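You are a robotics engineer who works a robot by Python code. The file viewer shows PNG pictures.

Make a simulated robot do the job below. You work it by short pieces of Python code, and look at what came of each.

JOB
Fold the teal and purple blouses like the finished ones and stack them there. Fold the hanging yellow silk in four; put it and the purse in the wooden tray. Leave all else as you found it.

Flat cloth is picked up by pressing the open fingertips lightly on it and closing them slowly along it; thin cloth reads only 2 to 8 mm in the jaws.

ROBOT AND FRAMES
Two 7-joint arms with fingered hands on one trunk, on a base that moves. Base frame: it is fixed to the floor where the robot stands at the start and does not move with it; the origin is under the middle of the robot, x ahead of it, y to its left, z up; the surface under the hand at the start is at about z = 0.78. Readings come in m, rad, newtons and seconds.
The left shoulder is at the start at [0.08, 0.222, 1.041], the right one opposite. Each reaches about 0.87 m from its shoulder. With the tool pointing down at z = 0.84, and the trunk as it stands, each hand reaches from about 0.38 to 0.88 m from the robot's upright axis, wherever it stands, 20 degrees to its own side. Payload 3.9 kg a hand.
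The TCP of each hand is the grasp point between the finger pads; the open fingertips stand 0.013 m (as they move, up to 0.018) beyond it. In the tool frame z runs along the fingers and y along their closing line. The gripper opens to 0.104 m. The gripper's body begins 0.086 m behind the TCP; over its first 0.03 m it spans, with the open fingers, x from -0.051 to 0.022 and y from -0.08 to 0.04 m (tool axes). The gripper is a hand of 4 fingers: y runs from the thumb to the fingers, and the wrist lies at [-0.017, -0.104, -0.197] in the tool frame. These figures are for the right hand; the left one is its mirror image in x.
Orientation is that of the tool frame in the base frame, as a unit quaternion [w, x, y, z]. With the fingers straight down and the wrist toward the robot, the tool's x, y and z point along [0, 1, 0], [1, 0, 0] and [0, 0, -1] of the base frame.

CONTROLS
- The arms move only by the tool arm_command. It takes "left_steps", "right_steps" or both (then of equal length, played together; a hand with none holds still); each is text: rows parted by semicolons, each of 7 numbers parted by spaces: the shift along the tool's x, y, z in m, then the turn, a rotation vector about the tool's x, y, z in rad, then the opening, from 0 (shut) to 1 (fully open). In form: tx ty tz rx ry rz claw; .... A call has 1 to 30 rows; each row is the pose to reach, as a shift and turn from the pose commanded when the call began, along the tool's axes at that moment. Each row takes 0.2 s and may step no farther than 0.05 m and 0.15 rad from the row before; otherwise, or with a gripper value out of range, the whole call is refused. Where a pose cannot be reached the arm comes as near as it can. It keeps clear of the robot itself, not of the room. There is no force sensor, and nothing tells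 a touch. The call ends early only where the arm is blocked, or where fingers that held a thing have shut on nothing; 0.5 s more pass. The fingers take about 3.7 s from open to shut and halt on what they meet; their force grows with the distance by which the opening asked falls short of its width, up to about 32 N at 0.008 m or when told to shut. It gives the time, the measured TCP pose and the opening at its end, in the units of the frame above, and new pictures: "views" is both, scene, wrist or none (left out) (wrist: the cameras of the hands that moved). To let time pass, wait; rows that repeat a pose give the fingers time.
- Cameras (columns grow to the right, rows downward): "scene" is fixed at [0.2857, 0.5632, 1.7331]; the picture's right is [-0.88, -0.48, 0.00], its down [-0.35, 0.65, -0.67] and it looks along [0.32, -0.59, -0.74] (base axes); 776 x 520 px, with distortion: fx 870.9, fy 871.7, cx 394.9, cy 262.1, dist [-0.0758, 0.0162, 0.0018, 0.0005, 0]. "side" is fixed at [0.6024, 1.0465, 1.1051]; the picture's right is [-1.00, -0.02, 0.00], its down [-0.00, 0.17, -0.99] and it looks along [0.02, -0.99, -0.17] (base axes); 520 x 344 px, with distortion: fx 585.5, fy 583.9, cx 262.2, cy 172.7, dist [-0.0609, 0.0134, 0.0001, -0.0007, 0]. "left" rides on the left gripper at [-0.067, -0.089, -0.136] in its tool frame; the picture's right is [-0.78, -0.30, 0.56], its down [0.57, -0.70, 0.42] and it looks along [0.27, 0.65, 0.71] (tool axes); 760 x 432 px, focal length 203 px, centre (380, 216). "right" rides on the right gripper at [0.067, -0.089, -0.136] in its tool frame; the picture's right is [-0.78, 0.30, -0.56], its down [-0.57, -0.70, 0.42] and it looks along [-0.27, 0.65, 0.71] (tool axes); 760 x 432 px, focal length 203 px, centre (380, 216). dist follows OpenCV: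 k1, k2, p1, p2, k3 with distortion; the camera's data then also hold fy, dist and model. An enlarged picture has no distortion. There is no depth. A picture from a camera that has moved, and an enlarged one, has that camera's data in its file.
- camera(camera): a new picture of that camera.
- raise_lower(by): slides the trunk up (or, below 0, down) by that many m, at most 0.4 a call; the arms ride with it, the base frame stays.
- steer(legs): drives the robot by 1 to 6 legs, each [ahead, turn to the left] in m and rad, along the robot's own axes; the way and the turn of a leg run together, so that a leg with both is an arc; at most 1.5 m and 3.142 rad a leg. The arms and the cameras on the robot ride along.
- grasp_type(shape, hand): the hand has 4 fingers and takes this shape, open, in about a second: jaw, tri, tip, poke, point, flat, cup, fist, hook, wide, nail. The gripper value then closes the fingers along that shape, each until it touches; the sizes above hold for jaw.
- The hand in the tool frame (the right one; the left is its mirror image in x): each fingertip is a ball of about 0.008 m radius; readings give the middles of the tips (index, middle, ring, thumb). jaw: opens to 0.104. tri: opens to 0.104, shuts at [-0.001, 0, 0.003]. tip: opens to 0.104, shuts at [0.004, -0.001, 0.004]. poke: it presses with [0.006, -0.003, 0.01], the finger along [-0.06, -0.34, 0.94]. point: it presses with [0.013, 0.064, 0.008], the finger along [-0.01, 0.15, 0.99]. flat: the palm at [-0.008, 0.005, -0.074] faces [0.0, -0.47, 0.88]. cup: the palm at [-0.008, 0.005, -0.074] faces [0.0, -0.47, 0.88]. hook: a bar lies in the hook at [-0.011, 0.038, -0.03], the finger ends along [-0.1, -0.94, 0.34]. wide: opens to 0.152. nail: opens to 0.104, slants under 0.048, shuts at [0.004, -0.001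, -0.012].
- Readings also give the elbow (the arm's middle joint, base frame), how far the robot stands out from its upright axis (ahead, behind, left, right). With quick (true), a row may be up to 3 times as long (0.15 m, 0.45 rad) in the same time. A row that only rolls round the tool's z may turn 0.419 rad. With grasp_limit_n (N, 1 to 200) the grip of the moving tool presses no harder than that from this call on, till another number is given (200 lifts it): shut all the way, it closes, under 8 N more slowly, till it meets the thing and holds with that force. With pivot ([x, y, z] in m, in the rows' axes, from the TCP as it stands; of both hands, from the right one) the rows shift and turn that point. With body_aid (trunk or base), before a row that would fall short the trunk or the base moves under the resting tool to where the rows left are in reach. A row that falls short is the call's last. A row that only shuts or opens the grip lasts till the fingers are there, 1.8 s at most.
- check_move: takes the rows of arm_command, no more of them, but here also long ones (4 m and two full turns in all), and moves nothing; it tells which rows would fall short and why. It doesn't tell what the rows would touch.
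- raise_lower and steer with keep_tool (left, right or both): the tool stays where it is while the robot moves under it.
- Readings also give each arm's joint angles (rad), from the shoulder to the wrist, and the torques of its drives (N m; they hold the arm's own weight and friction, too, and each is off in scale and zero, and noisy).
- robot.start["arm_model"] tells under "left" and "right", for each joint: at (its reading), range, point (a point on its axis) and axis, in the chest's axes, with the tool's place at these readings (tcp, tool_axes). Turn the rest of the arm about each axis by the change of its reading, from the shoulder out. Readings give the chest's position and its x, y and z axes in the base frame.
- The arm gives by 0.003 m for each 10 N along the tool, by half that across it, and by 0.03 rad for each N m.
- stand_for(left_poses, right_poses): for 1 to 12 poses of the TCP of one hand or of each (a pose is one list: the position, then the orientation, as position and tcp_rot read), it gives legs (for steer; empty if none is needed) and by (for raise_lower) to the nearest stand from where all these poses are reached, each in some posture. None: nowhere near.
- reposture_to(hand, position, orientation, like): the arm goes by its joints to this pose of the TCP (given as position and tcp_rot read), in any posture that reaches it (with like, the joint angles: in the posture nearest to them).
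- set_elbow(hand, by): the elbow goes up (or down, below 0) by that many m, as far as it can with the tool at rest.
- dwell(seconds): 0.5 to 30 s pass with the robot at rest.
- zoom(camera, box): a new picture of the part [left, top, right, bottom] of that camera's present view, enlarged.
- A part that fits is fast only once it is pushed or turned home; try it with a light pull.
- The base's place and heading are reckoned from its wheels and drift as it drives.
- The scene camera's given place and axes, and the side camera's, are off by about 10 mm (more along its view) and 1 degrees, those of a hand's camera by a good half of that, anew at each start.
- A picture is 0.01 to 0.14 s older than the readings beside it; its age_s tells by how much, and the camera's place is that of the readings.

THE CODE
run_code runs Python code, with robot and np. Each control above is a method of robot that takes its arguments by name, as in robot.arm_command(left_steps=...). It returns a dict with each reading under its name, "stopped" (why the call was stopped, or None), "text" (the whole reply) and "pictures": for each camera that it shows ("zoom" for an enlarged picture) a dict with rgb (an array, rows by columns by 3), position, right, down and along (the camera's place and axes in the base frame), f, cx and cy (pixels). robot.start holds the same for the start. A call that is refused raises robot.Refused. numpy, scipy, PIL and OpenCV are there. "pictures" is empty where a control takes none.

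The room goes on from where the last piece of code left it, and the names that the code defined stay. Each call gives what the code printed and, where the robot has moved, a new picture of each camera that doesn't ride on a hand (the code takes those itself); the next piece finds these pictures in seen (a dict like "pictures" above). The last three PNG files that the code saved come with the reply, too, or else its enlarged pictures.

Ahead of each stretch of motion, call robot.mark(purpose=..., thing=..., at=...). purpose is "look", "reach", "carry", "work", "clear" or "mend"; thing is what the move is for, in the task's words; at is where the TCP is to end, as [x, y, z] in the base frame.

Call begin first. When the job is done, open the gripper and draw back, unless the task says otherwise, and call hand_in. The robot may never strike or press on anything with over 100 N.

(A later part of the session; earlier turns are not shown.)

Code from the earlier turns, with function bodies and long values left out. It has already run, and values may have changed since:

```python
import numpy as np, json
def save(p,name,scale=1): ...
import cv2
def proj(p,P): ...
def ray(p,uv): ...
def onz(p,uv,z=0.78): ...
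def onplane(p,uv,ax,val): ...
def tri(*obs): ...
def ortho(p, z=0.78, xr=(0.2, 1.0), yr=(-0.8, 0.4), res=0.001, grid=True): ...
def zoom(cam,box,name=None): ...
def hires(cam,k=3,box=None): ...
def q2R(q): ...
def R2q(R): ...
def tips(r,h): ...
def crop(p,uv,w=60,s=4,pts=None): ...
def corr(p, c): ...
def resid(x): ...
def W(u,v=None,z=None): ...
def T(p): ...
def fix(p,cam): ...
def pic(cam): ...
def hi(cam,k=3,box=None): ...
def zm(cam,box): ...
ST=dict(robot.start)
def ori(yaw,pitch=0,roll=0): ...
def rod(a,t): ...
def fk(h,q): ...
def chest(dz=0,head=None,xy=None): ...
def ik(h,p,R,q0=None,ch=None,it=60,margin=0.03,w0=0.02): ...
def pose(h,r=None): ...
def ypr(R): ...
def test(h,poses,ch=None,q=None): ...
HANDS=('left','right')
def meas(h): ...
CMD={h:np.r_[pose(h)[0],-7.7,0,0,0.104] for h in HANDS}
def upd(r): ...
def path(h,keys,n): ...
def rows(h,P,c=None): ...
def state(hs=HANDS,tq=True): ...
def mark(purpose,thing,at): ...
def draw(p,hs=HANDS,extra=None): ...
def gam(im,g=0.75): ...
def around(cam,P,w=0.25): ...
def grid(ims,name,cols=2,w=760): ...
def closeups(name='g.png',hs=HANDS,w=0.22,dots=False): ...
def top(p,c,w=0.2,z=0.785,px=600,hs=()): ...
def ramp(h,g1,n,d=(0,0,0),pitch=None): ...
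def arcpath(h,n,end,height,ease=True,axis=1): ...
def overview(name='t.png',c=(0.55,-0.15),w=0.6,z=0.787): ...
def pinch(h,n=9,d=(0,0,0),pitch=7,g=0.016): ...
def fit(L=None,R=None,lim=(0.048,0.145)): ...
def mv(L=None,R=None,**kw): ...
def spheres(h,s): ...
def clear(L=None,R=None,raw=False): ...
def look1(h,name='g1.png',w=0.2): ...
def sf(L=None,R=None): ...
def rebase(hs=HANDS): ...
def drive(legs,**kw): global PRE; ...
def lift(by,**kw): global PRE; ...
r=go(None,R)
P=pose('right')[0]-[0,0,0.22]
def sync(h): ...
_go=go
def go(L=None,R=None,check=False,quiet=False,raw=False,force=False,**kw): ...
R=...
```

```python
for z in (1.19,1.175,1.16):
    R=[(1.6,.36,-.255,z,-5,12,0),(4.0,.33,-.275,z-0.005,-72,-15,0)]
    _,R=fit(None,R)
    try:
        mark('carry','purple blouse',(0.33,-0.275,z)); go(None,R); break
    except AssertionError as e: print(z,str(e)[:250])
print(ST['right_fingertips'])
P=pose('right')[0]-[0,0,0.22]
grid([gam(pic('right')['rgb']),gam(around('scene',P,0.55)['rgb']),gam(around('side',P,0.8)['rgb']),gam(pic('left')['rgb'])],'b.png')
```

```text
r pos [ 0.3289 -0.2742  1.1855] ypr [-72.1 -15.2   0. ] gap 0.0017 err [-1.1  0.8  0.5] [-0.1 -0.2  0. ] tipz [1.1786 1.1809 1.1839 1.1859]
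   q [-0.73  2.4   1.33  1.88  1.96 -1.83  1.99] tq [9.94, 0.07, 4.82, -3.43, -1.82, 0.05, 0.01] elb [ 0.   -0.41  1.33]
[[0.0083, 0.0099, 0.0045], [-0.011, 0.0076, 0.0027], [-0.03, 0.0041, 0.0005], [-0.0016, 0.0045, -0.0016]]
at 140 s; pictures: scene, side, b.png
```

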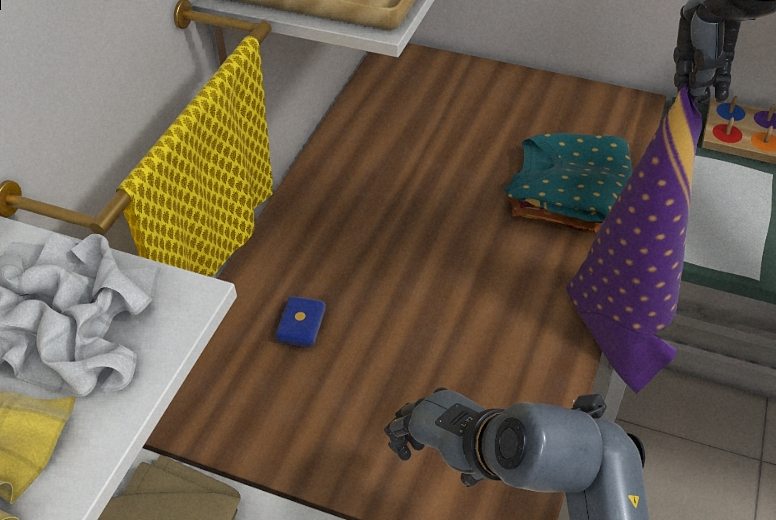

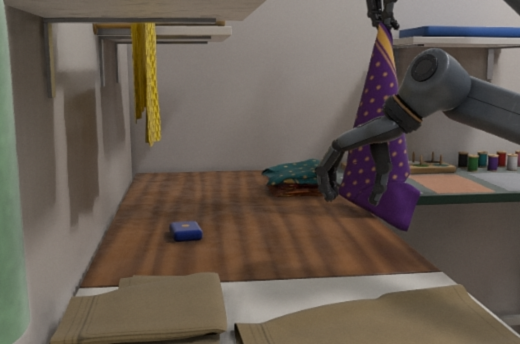

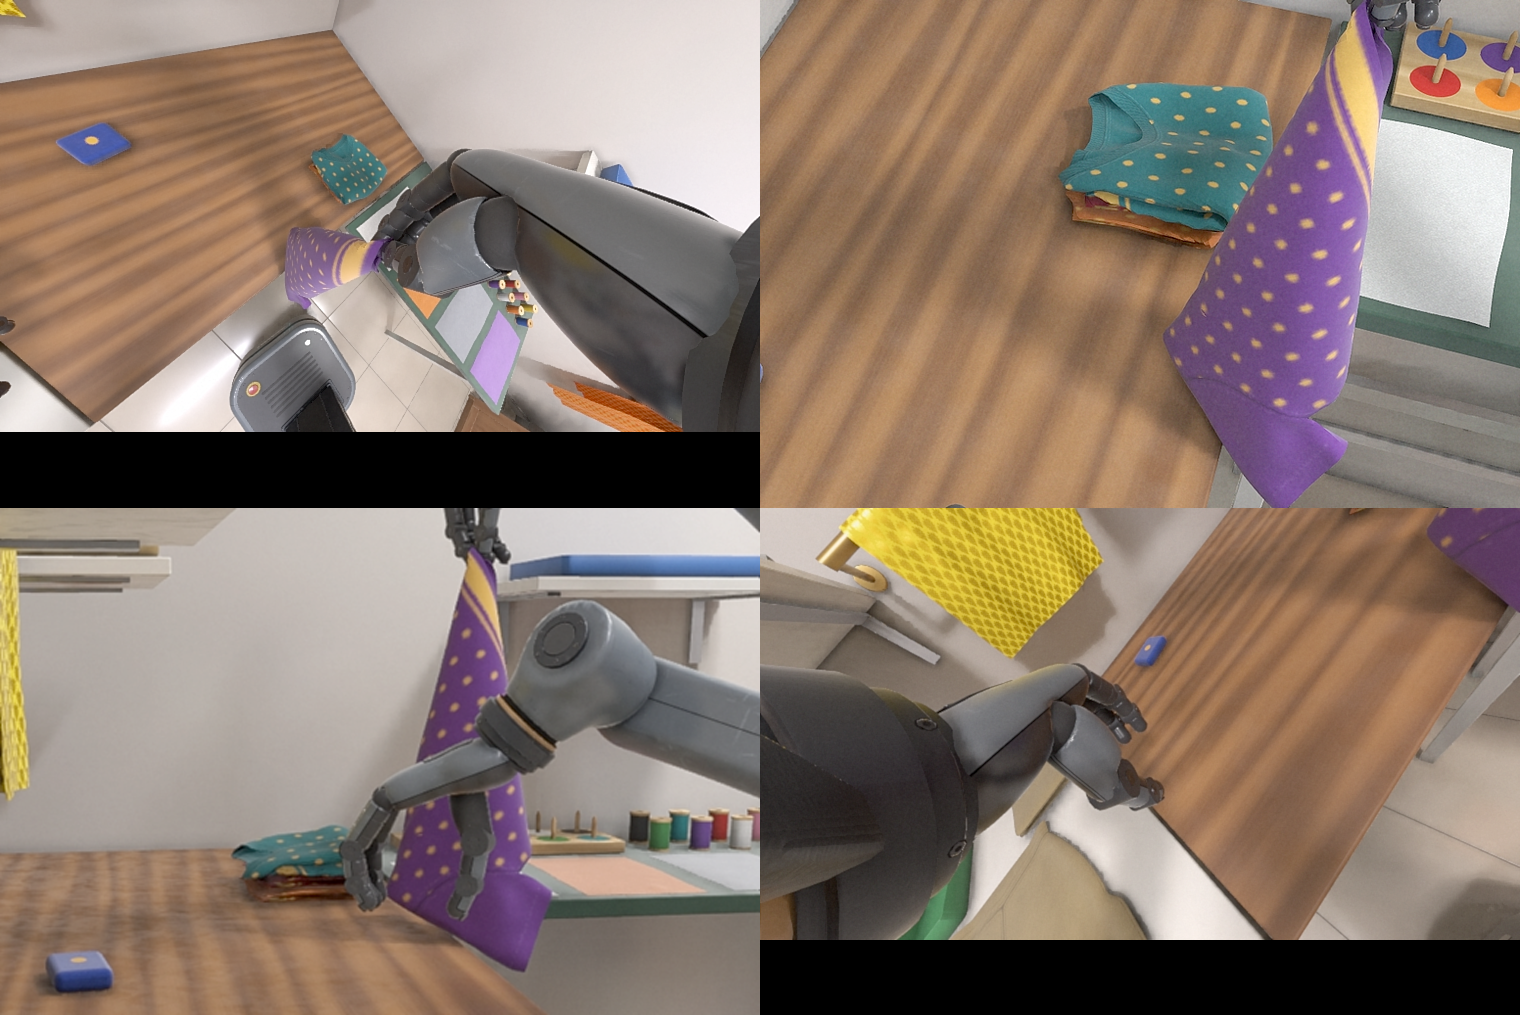

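```python
for p in (-10,-20,5):
    R=[(2.0,.335,-.28,1.185,-10,-18,0),(6.0,.33,-.285,1.185,118,p,0)]
    _,R=fit(None,R)
    try:
        mark('carry','purple blouse',(0.33,-0.285,1.185)); go(None,R); break
    except AssertionError as e: print(p,str(e)[:250])
print(ST['right_fingertips'])
P=pose('right')[0]-[0,0,0.22]
grid([gam(pic('right')['rgb']),gam(around('scene',P,0.55)['rgb']),gam(around('side',P,0.8)['rgb']),gam(pic('left')['rgb'])],'b.png')
```

```text
-10 right hand would fall short: row 26, 27, 28, 29, 30 (row 26: joint 2, 6 at its end (1 is at the shoulder); short by 0.002 m and 2.269 rad; another posture of the arm reaches the last pose; with body_aid the robot looks for a place from which the rows
-20 right hand would fall short: row 26, 27, 28, 29, 30 (row 26: joint 2, 6, 7 at its end (1 is at the shoulder); short by 0.001 m and 1.99 rad; another posture of the arm reaches the last pose; with body_aid the robot looks for a place from which the ro
5 right hand would fall short: row 26, 27, 28, 29, 30 (row 26: joint 2, 6 at its end (1 is at the shoulder); short by 0.002 m and 2.531 rad; another posture of the arm reaches the last pose; with body_aid the robot looks for a place from which the rows
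[[0.0083, 0.0099, 0.0045], [-0.011, 0.0076, 0.0027], [-0.03, 0.0041, 0.0005], [-0.0016, 0.0045, -0.0016]]
at 140 s; pictures: scene, side, b.png
```

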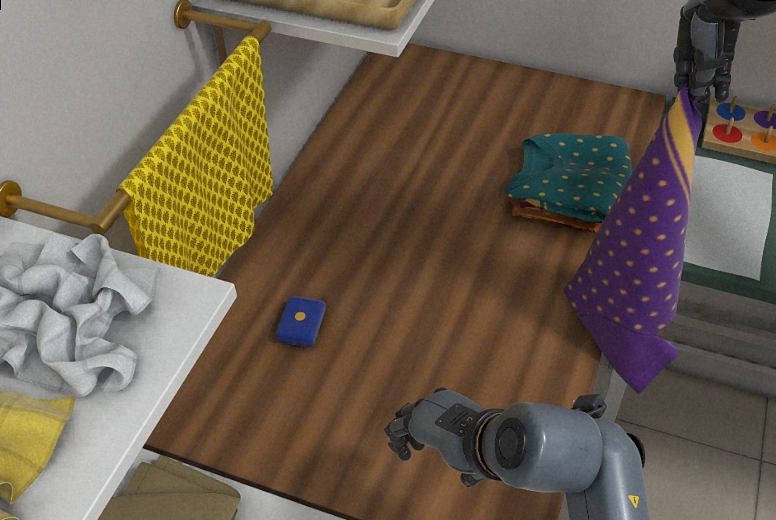

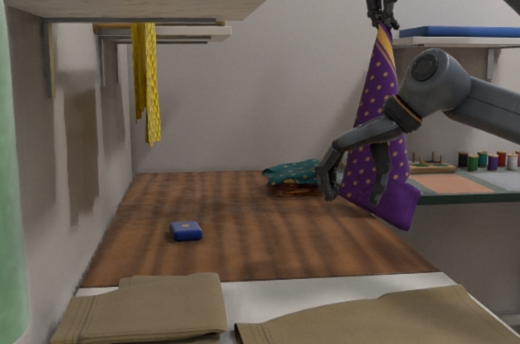

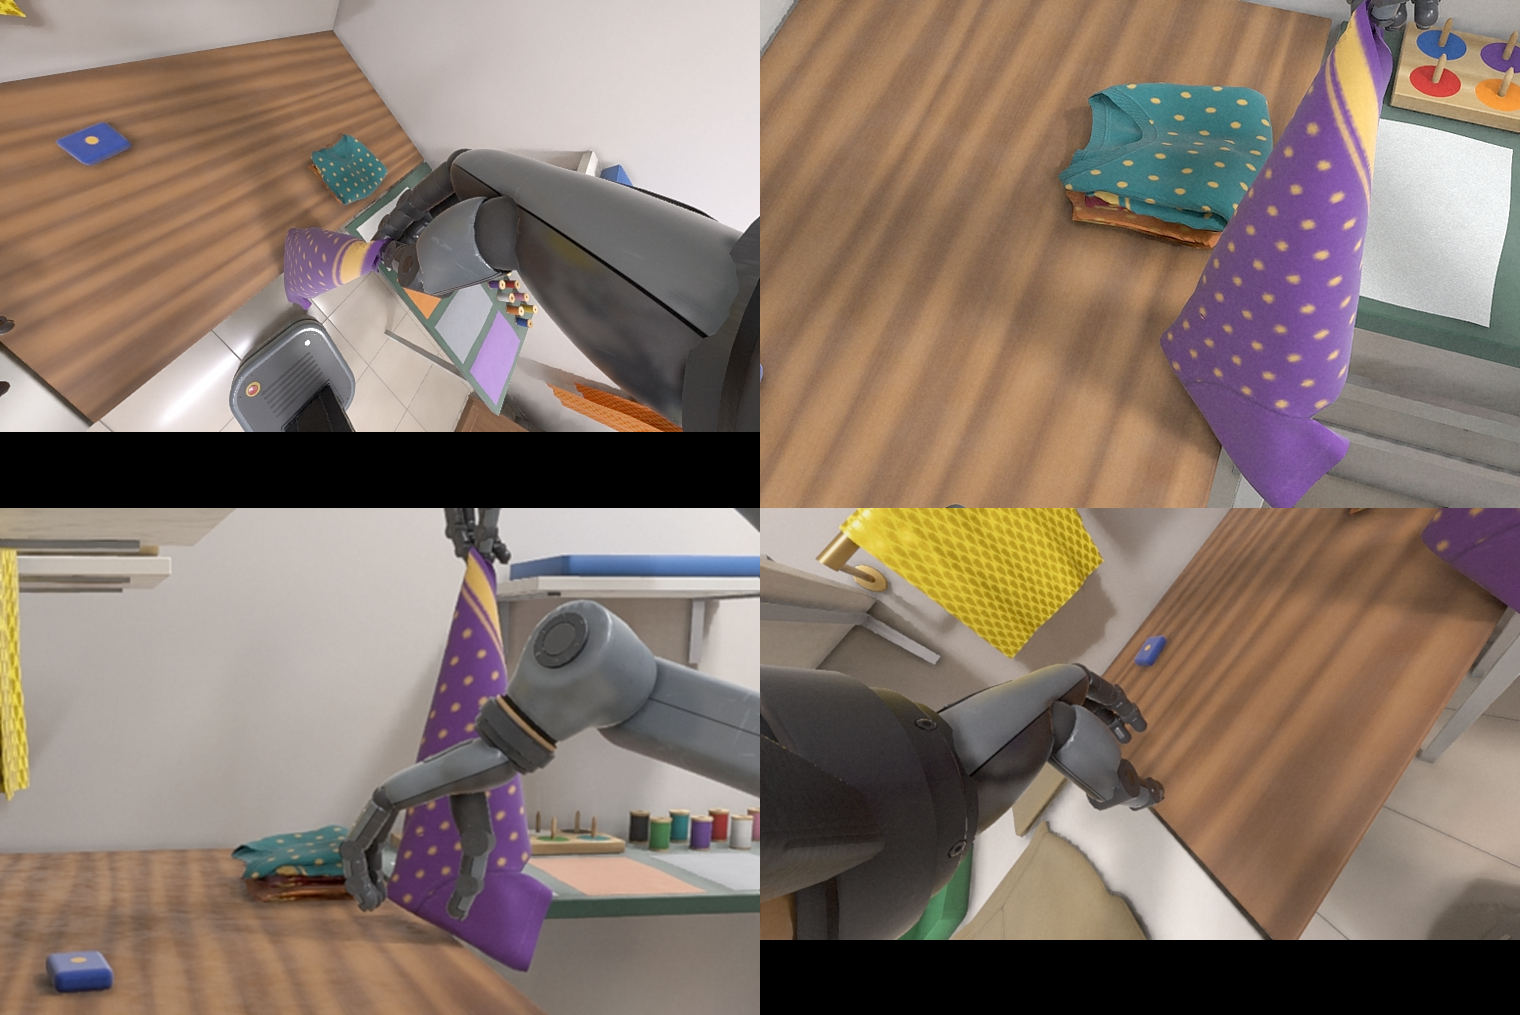

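```python
import inspect
print(CMD)
overview()
```

```text
{'left': array([  0.48539962,   0.05741187,   0.9001    , -24.9       ,
         5.        ,   0.        ,   0.05      ]), 'right': array([  0.33 ,  -0.275,   1.185, -72.   , -15.   ,   0.   ,   0.   ])}
at 140 s; pictures: t.png
```

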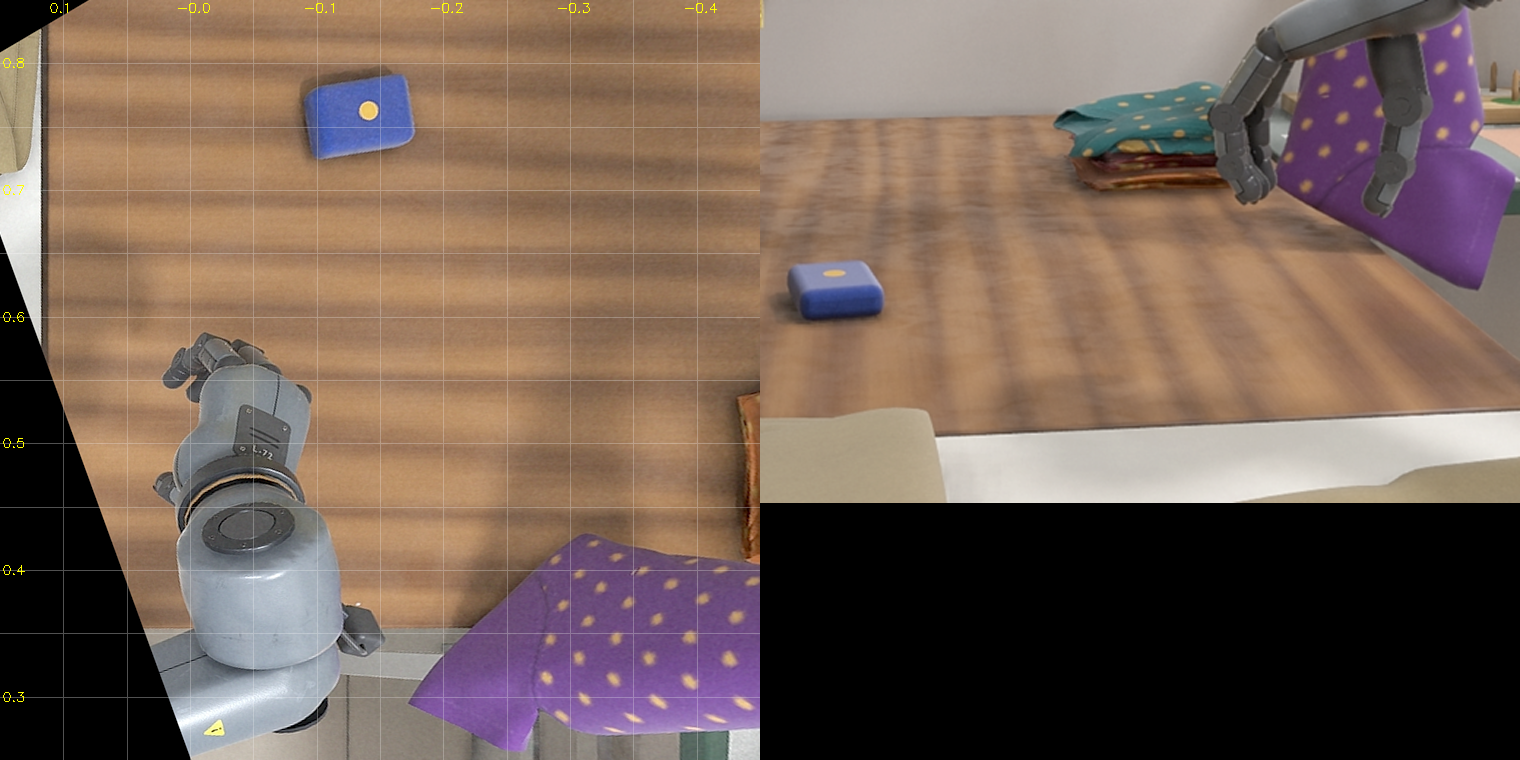

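```python
ims=[gam(pic(c)['rgb']) for c in ('scene','side','left','right')]
grid(ims,'g.png')
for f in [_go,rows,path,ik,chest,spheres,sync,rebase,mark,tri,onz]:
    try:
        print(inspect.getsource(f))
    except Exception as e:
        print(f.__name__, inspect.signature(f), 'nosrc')
print({k:v for k,v in ST.items() if k not in ('pictures','text')})
```

```text
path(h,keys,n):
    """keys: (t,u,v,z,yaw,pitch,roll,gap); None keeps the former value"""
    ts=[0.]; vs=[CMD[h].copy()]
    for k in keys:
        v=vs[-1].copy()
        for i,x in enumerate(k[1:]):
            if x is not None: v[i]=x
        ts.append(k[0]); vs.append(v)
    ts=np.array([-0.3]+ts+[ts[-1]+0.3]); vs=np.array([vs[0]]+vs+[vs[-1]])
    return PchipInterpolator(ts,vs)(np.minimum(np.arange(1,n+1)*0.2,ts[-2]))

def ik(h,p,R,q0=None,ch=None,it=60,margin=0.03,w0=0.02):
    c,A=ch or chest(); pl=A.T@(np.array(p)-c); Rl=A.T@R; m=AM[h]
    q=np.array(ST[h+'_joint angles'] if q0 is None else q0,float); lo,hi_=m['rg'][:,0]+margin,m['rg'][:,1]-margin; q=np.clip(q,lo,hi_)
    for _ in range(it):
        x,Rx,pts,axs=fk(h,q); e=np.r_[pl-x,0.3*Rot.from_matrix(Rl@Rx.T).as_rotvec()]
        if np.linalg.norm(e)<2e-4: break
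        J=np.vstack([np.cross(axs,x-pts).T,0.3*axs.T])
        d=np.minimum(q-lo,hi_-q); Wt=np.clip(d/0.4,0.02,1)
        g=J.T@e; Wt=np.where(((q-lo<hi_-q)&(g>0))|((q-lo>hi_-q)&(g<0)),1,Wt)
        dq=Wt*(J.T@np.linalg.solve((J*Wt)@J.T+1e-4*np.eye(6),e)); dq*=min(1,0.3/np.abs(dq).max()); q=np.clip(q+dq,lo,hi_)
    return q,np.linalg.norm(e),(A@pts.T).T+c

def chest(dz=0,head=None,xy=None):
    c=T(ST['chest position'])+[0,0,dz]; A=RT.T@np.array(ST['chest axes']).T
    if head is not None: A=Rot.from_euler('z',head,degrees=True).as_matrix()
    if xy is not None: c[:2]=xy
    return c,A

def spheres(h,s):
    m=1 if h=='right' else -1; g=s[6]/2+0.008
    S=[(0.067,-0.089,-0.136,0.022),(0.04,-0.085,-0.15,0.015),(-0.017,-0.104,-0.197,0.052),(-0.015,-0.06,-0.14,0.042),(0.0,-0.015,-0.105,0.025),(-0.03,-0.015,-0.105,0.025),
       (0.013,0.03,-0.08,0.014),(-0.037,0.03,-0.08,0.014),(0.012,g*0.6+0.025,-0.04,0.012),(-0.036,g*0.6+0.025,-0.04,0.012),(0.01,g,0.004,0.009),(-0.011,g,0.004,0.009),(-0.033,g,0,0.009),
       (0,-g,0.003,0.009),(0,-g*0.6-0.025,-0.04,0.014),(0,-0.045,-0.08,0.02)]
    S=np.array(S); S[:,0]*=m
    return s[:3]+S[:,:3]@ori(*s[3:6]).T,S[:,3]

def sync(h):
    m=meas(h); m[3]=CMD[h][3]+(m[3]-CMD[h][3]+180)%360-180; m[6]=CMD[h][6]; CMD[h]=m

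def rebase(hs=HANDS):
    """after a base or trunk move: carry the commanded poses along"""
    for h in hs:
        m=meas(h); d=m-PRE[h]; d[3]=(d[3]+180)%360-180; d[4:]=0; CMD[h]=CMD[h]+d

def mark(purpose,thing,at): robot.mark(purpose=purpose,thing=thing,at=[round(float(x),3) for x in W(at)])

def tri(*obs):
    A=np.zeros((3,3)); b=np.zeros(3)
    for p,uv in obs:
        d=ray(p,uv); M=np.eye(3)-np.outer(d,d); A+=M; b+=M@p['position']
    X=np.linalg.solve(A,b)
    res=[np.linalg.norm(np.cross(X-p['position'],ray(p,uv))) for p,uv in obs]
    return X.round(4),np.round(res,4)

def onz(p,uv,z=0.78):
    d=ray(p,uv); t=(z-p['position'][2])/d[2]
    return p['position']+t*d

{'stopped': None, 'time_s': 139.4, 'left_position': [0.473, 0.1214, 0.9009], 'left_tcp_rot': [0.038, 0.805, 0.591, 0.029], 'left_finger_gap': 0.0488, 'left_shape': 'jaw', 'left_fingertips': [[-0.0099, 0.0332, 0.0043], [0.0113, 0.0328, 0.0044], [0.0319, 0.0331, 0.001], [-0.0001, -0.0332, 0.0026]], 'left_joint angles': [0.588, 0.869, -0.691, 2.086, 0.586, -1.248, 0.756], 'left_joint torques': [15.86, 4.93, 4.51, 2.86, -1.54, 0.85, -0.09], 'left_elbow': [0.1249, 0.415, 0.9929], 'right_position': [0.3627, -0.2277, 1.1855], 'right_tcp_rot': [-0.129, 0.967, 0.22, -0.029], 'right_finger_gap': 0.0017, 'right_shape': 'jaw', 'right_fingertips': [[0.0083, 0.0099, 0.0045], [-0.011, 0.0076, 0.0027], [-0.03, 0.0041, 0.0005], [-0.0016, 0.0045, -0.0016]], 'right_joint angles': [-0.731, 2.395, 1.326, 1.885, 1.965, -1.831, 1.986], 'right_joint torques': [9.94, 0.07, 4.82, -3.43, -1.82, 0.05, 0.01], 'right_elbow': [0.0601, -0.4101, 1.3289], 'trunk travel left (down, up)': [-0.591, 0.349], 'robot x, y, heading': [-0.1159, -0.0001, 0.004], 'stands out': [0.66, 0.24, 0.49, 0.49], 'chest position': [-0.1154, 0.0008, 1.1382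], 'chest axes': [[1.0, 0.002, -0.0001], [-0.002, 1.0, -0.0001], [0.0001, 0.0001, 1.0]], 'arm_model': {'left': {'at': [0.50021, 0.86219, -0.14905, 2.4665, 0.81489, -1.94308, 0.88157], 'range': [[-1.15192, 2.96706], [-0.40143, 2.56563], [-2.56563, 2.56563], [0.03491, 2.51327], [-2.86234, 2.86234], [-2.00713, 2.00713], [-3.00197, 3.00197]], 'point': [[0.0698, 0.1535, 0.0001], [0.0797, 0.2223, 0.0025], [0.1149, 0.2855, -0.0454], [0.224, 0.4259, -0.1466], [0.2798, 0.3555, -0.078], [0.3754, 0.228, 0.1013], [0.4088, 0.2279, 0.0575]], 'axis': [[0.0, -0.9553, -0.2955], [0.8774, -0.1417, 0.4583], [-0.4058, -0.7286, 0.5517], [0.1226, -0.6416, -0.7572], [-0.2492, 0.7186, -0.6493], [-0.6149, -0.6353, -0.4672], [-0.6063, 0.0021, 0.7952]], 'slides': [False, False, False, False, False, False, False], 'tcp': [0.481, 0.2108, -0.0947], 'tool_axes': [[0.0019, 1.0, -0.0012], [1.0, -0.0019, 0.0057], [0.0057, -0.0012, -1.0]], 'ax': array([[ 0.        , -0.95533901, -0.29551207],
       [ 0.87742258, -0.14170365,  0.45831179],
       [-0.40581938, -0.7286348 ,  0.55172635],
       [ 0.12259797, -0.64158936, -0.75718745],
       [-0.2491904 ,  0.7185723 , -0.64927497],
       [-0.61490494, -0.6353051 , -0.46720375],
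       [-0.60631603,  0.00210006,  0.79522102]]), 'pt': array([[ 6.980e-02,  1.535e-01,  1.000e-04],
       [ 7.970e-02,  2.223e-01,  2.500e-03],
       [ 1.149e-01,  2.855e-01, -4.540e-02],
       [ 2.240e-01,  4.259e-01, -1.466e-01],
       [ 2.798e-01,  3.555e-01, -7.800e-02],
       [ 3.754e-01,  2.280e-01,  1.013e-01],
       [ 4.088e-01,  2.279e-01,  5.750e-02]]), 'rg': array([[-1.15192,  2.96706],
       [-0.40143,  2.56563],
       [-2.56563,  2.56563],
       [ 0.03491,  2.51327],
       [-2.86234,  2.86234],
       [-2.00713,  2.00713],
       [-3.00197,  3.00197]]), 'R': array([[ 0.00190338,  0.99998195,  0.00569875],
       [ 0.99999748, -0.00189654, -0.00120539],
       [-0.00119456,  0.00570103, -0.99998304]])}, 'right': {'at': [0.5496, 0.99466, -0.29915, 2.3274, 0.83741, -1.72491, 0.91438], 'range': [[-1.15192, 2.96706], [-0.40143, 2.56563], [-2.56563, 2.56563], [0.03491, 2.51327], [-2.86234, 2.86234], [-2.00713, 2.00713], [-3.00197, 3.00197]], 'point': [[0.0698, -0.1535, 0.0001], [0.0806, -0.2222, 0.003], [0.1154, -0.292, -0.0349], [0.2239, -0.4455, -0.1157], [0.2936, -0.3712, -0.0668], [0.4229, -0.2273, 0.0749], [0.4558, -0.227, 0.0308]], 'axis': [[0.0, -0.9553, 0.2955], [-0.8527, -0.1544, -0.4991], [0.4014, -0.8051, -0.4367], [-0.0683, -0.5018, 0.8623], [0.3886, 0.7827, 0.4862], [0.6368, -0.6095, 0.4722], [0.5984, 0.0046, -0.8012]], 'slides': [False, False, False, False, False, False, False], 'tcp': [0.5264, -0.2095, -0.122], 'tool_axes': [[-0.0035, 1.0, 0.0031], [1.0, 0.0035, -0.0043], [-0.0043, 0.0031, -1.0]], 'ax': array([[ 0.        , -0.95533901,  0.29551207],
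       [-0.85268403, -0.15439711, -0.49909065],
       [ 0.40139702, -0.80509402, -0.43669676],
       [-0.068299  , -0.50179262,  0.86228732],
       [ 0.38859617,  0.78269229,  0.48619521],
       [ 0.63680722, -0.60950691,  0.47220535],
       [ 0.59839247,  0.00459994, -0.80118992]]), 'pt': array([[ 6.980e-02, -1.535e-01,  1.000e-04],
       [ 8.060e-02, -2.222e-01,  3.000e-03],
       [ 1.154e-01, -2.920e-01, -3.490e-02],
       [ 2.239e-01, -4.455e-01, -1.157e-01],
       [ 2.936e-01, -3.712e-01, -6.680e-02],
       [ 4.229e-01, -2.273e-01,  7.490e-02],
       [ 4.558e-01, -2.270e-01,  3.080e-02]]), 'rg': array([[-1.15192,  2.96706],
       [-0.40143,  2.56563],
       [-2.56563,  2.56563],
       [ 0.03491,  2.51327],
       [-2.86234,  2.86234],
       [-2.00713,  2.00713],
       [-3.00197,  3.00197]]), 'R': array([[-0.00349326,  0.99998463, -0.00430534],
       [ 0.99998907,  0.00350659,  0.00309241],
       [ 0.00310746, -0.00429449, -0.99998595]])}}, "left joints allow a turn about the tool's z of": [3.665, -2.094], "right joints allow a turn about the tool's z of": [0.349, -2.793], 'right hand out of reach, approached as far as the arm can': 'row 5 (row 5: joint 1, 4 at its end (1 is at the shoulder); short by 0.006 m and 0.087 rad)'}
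at 140 s; pictures: g.png
```

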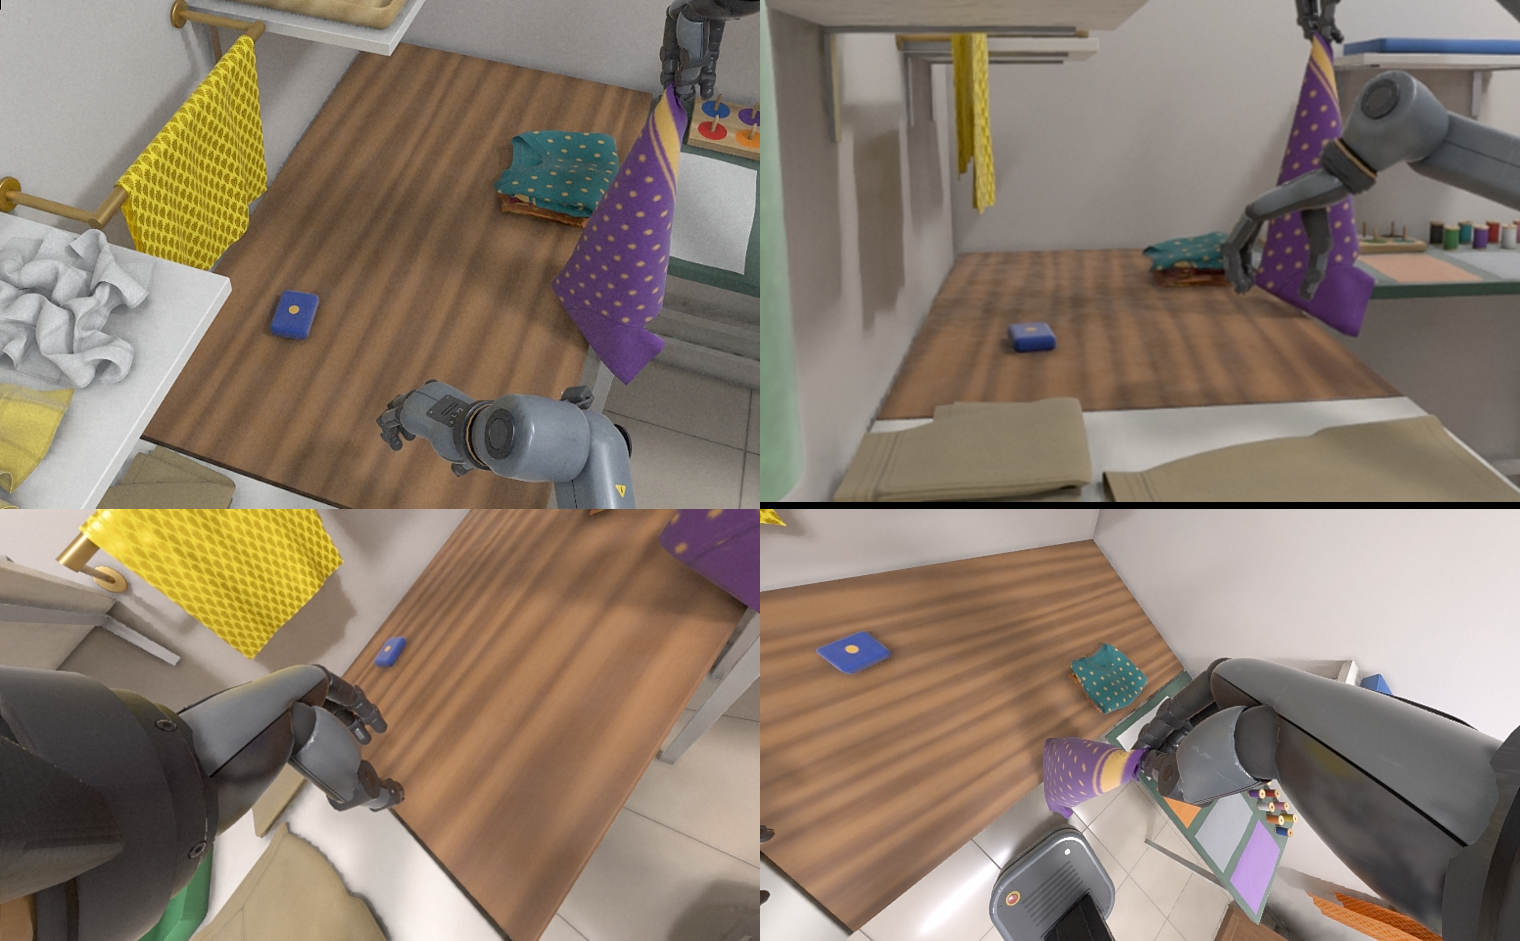

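```python
a=zm('scene',[520,0,776,400]); b=zm('side',[320,0,450,240]); c=zm('right',[250,190,430,330])
print(a['rgb'].shape,b['rgb'].shape,c['rgb'].shape)
def hcat(ims,name,H=700):
    save(np.hstack([cv2.resize(i,(int(i.shape[1]*H/i.shape[0]),H),interpolation=cv2.INTER_CUBIC) for i in ims]),name)
hcat([gam(a['rgb']),gam(b['rgb'])],'g.png',700)
save(gam(c['rgb']),'g2.png')
```

```text
(519, 776, 3) (347, 520, 3) (432, 760, 3)
at 140 s; pictures: g2.png
```

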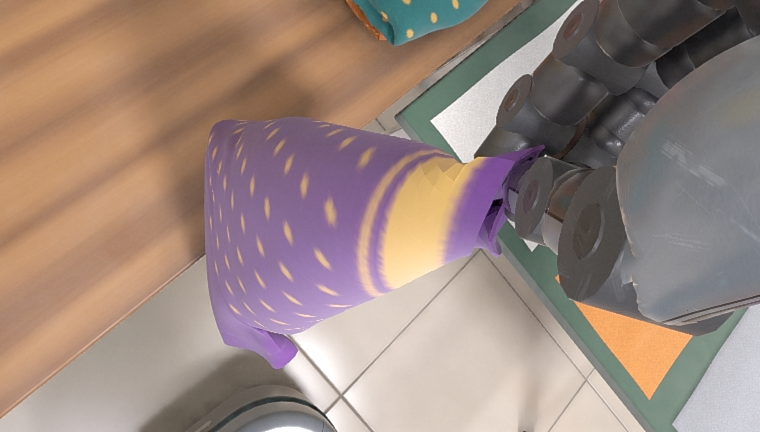

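```python
hcat([gam(a['rgb']),gam(b['rgb'])],'g3.png',520)
```

```text
at 140 s; pictures: g3.png
```

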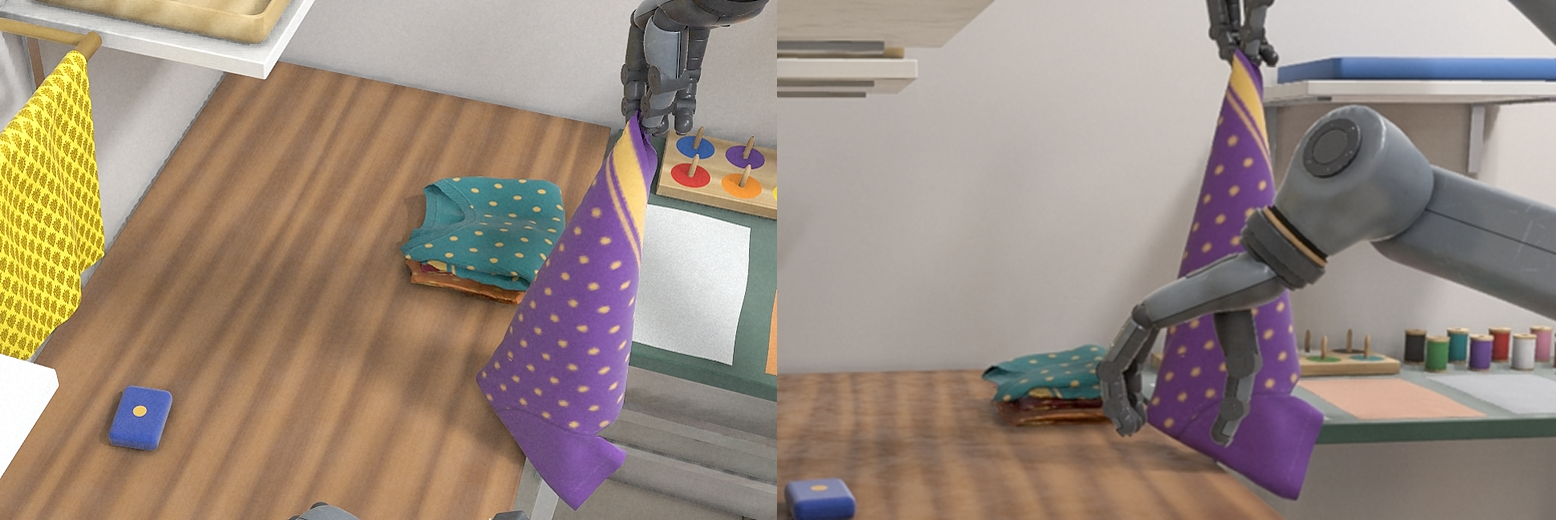

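```python
for yaw,pitch,z,u,v in [(88,-15,1.24,0.33,-0.22),(100,-10,1.24,0.33,-0.22),(100,10,1.24,0.33,-0.2),(80,0,1.24,0.33,-0.2),(100,20,1.24,0.36,-0.2)]:
    print(yaw,pitch,z,u,v)
    go(R=[(5,u,v,z,yaw,pitch,0)],check=True)
```

```text
88 -15 1.24 0.33 -0.22
right 25 rows, max step [0.005 0.167]
every row is in reach
right fingertips at the last pose, as now bent (base frame): [[0.347, -0.166, 1.234], [0.366, -0.167, 1.236], [0.385, -0.167, 1.239], [0.357, -0.169, 1.241]]
100 -10 1.24 0.33 -0.22
right 25 rows, max step [0.005 0.18 ]
every row is in reach
right fingertips at the last pose, as now bent (base frame): [[0.345, -0.167, 1.235], [0.364, -0.164, 1.236], [0.383, -0.161, 1.239], [0.356, -0.169, 1.242]]
100 10 1.24 0.33 -0.2
right 25 rows, max step [0.006 0.182]
every row is in reach
right fingertips at the last pose, as now bent (base frame): [[0.342, -0.146, 1.238], [0.361, -0.143, 1.239], [0.38, -0.141, 1.24], [0.354, -0.15, 1.243]]
80 0 1.24 0.33 -0.2
right 25 rows, max step [0.006 0.16 ]
every row is in reach
right fingertips at the last pose, as now bent (base frame): [[0.345, -0.143, 1.237], [0.364, -0.147, 1.238], [0.383, -0.151, 1.24], [0.355, -0.15, 1.243]]
100 20 1.24 0.36 -0.2
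right 25 rows, max step [0.006 0.184]
right hand would fall short: row 23, 24, 25 (row 23: joint 1, 5 at its end (1 is at the shoulder); short by 0.001 m and 0.07 rad; another posture of the arm reaches the last pose; with body_aid the robot looks for a place from which the rows are in reach)
right fingertips at the last pose, as now bent (base frame): [[0.372, -0.142, 1.24], [0.391, -0.139, 1.24], [0.41, -0.137, 1.241], [0.383, -0.146, 1.244]]
at 140 s; pictures: scene, side
```

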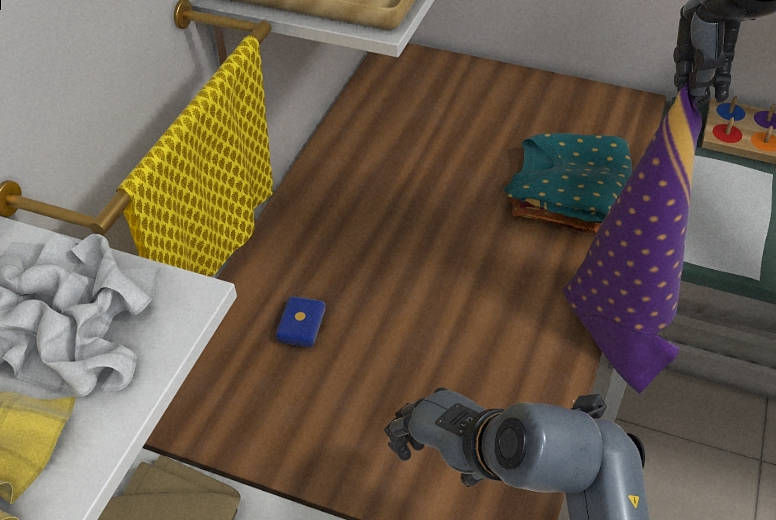

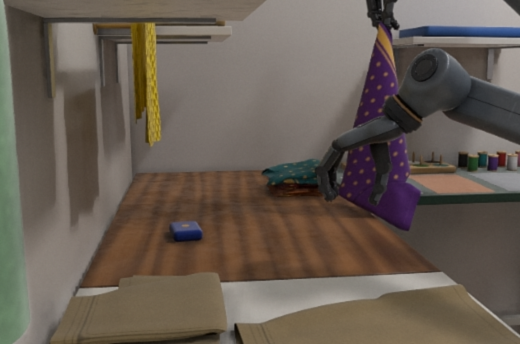

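```python
mark('carry','purple blouse',(0.33,-0.24,1.24))
mv(R=[(1.0,0.325,-0.268,1.23,-52),(3.6,0.33,-0.24,1.24,55,-15,0)])
ims=[gam(around(c,(0.33,-0.24,1.0),w)['rgb']) for c,w in (('scene',0.7),('side',0.8),('left',0.8),('right',0.6))]
grid(ims,'g4.png')
```

```text
r pos [ 0.329  -0.2394  1.2402] ypr [ 54.7 -14.8   0.2] gap 0.0011 err [-1.   0.6  0.2] [-0.3  0.2  0.2] tipz [1.2357 1.2342 1.2386 1.242 ]
   q [-0.9   2.4   1.61  1.6   2.33 -1.58 -0.26] tq [10.73, -0.85, 5.27, -2.84, -0.86, 0.56, 0.03] elb [ 0.02 -0.42  1.32]
at 146 s; pictures: scene, side, g4.png
```

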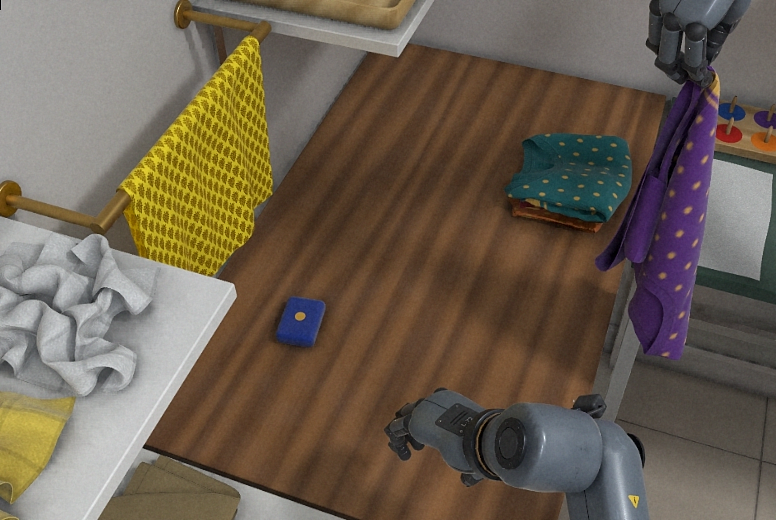

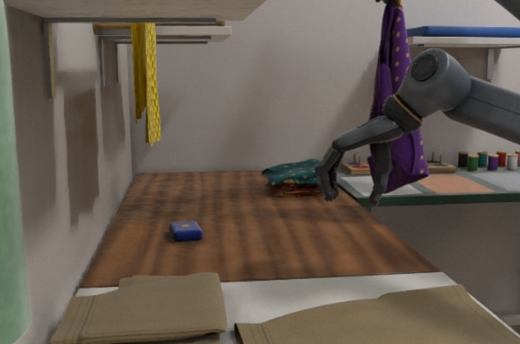

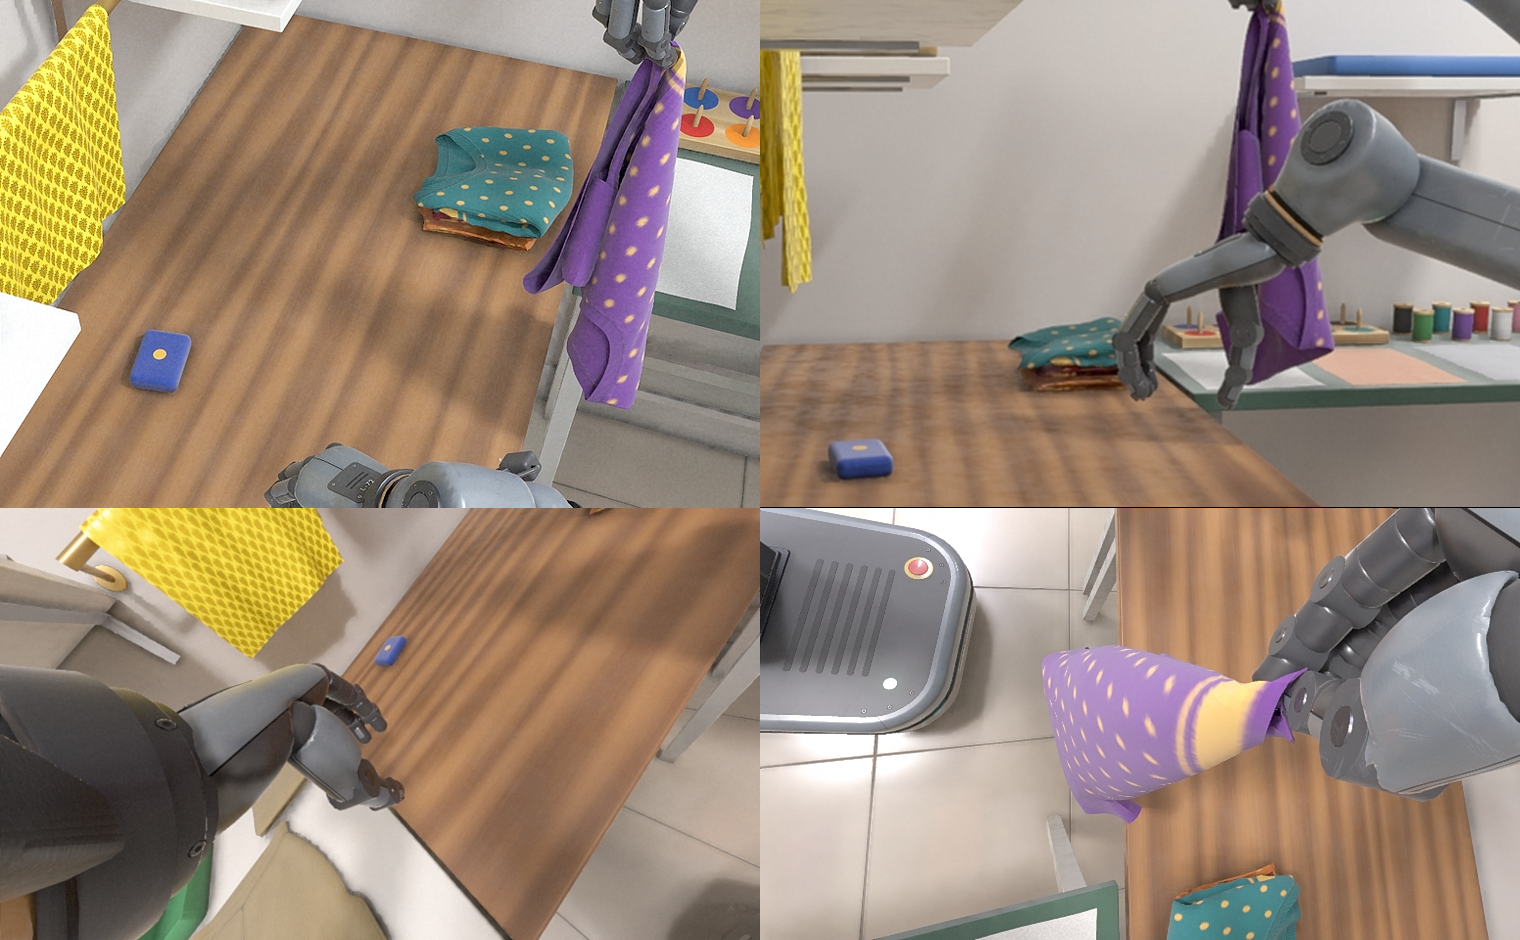

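```python
sH=hi('scene',5,[570,50,760,380]); dH=hi('side',5,[340,0,450,210])
print(sH['rgb'].shape,dH['rgb'].shape)
hcat([gam(sH['rgb']),gam(dH['rgb'])],'g5.png',1200)
```

```text
(1650, 950, 3) (1050, 550, 3)
at 146 s; pictures: g5.png
```

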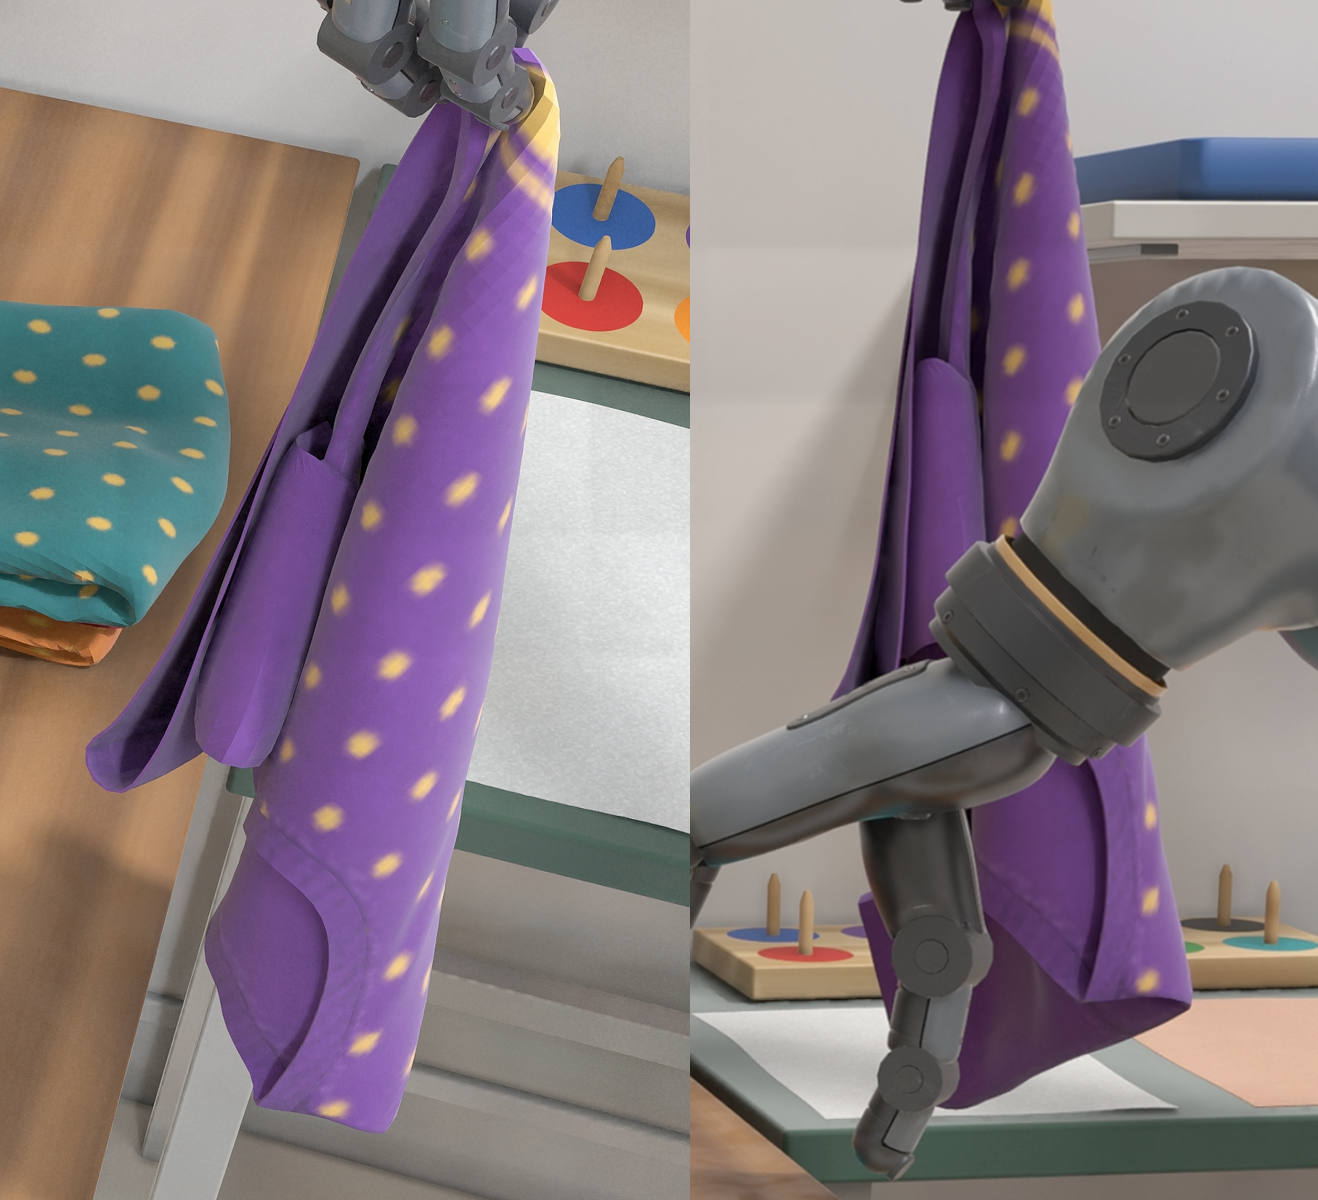

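```python
ks=1650/1200; kd=1050/1200; x0=int(950*1200/1650)
S=lambda x,y:(x*ks,y*ks); D=lambda x,y:((x-x0)*kd,y*kd)
print('cuff top',tri((sH,S(297,443)),(dH,D(920,358))))
print('shoulder/neck pt',tri((sH,S(258,1103)),(dH,D(1085,1002))))
print('band',tri((sH,S(480,243)),(dH,D(1027,102))))
G=np.array(CMD['right'][:3])
for uv in [(88,745),(105,790),(130,790),(195,760),(235,765)]:
    d=ray(sH,S(*uv)); o=sH['position']
    print(uv,[ (onz(sH,S(*uv),z).round(3).tolist(),round(float(np.linalg.norm(onz(sH,S(*uv),z)-G)),3)) for z in (0.92,0.94,0.96,0.98)])
for o in [(-10,0,-75),(-20,0,-70),(-10,-10,-60),(0,0,-90)]:
    go(L=[(3,0.385,-0.10,0.96,*o,0.05),(4,0.385,-0.2,0.95)],check=True)
    test('left',[((0.385,-0.2,0.95),o)])
```

```text
cuff top (array([ 0.3552, -0.2283,  1.1037]), array([0.0011, 0.0011]))
shoulder/neck pt (array([ 0.3117, -0.1591,  0.8836]), array([0.0003, 0.0003]))
band (array([ 0.3223, -0.2215,  1.1914]), array([0.0007, 0.0007]))
(88, 745) [([0.395, -0.264, 0.92], 0.327), ([0.394, -0.245, 0.94], 0.307), ([0.394, -0.225, 0.96], 0.287), ([0.393, -0.206, 0.98], 0.27)]
(105, 790) [([0.386, -0.245, 0.92], 0.325), ([0.385, -0.226, 0.94], 0.305), ([0.384, -0.208, 0.96], 0.287), ([0.384, -0.189, 0.98], 0.27)]
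(130, 790) [([0.377, -0.248, 0.92], 0.324), ([0.377, -0.229, 0.94], 0.304), ([0.377, -0.21, 0.96], 0.285), ([0.376, -0.191, 0.98], 0.269)]
(195, 760) [([0.359, -0.269, 0.92], 0.323), ([0.359, -0.25, 0.94], 0.302), ([0.359, -0.231, 0.96], 0.282), ([0.359, -0.211, 0.98], 0.263)]
(235, 765) [([0.346, -0.272, 0.92], 0.322), ([0.346, -0.252, 0.94], 0.301), ([0.346, -0.233, 0.96], 0.281), ([0.347, -0.213, 0.98], 0.262)]
left 20 rows, max step [0.026 0.133]
every row is in reach
left fingertips at the last pose, as now bent (base frame): [[0.439, -0.155, 0.96], [0.439, -0.149, 0.939], [0.44, -0.141, 0.92], [0.373, -0.148, 0.95]]
l (0.385, -0.2, 0.95) (-10, 0, -75) e 0.000 [ 0.26  0.2  -0.7   1.98  0.44 -0.66  1.33] elb [0.09 0.25 0.87] wr [0.32 0.01 0.98]
left 20 rows, max step [0.026 0.122]
every row is in reach
left fingertips at the last pose, as now bent (base frame): [[0.437, -0.161, 0.959], [0.439, -0.154, 0.939], [0.441, -0.144, 0.921], [0.374, -0.142, 0.949]]
l (0.385, -0.2, 0.95) (-20, 0, -70) e 0.000 [ 0.4   0.29 -0.66  1.95  0.77 -0.75  1.13] elb [0.13 0.26 0.89] wr [0.35 0.01 1.  ]
left 20 rows, max step [0.026 0.108]
every row is in reach
left fingertips at the last pose, as now bent (base frame): [[0.438, -0.162, 0.955], [0.438, -0.151, 0.937], [0.439, -0.138, 0.92], [0.374, -0.143, 0.952]]
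l (0.385, -0.2, 0.95) (-10, -10, -60) e 0.000 [ 0.49  0.3  -0.69  1.97  0.67 -0.96  1.27] elb [0.16 0.26 0.9 ] wr [0.35 0.   1.04]
left 20 rows, max step [0.026 0.161]
every row is in reach
left fingertips at the last pose, as now bent (base frame): [[0.44, -0.147, 0.961], [0.44, -0.147, 0.94], [0.44, -0.144, 0.919], [0.374, -0.154, 0.95]]
l (0.385, -0.2, 0.95) (0, 0, -90) e 0.000 [ 0.04  0.02 -0.7   1.92  0.22 -0.37  1.4 ] elb [0.02 0.21 0.85] wr [ 0.28 -0.    0.93]
at 146 s; pictures: scene, side
```

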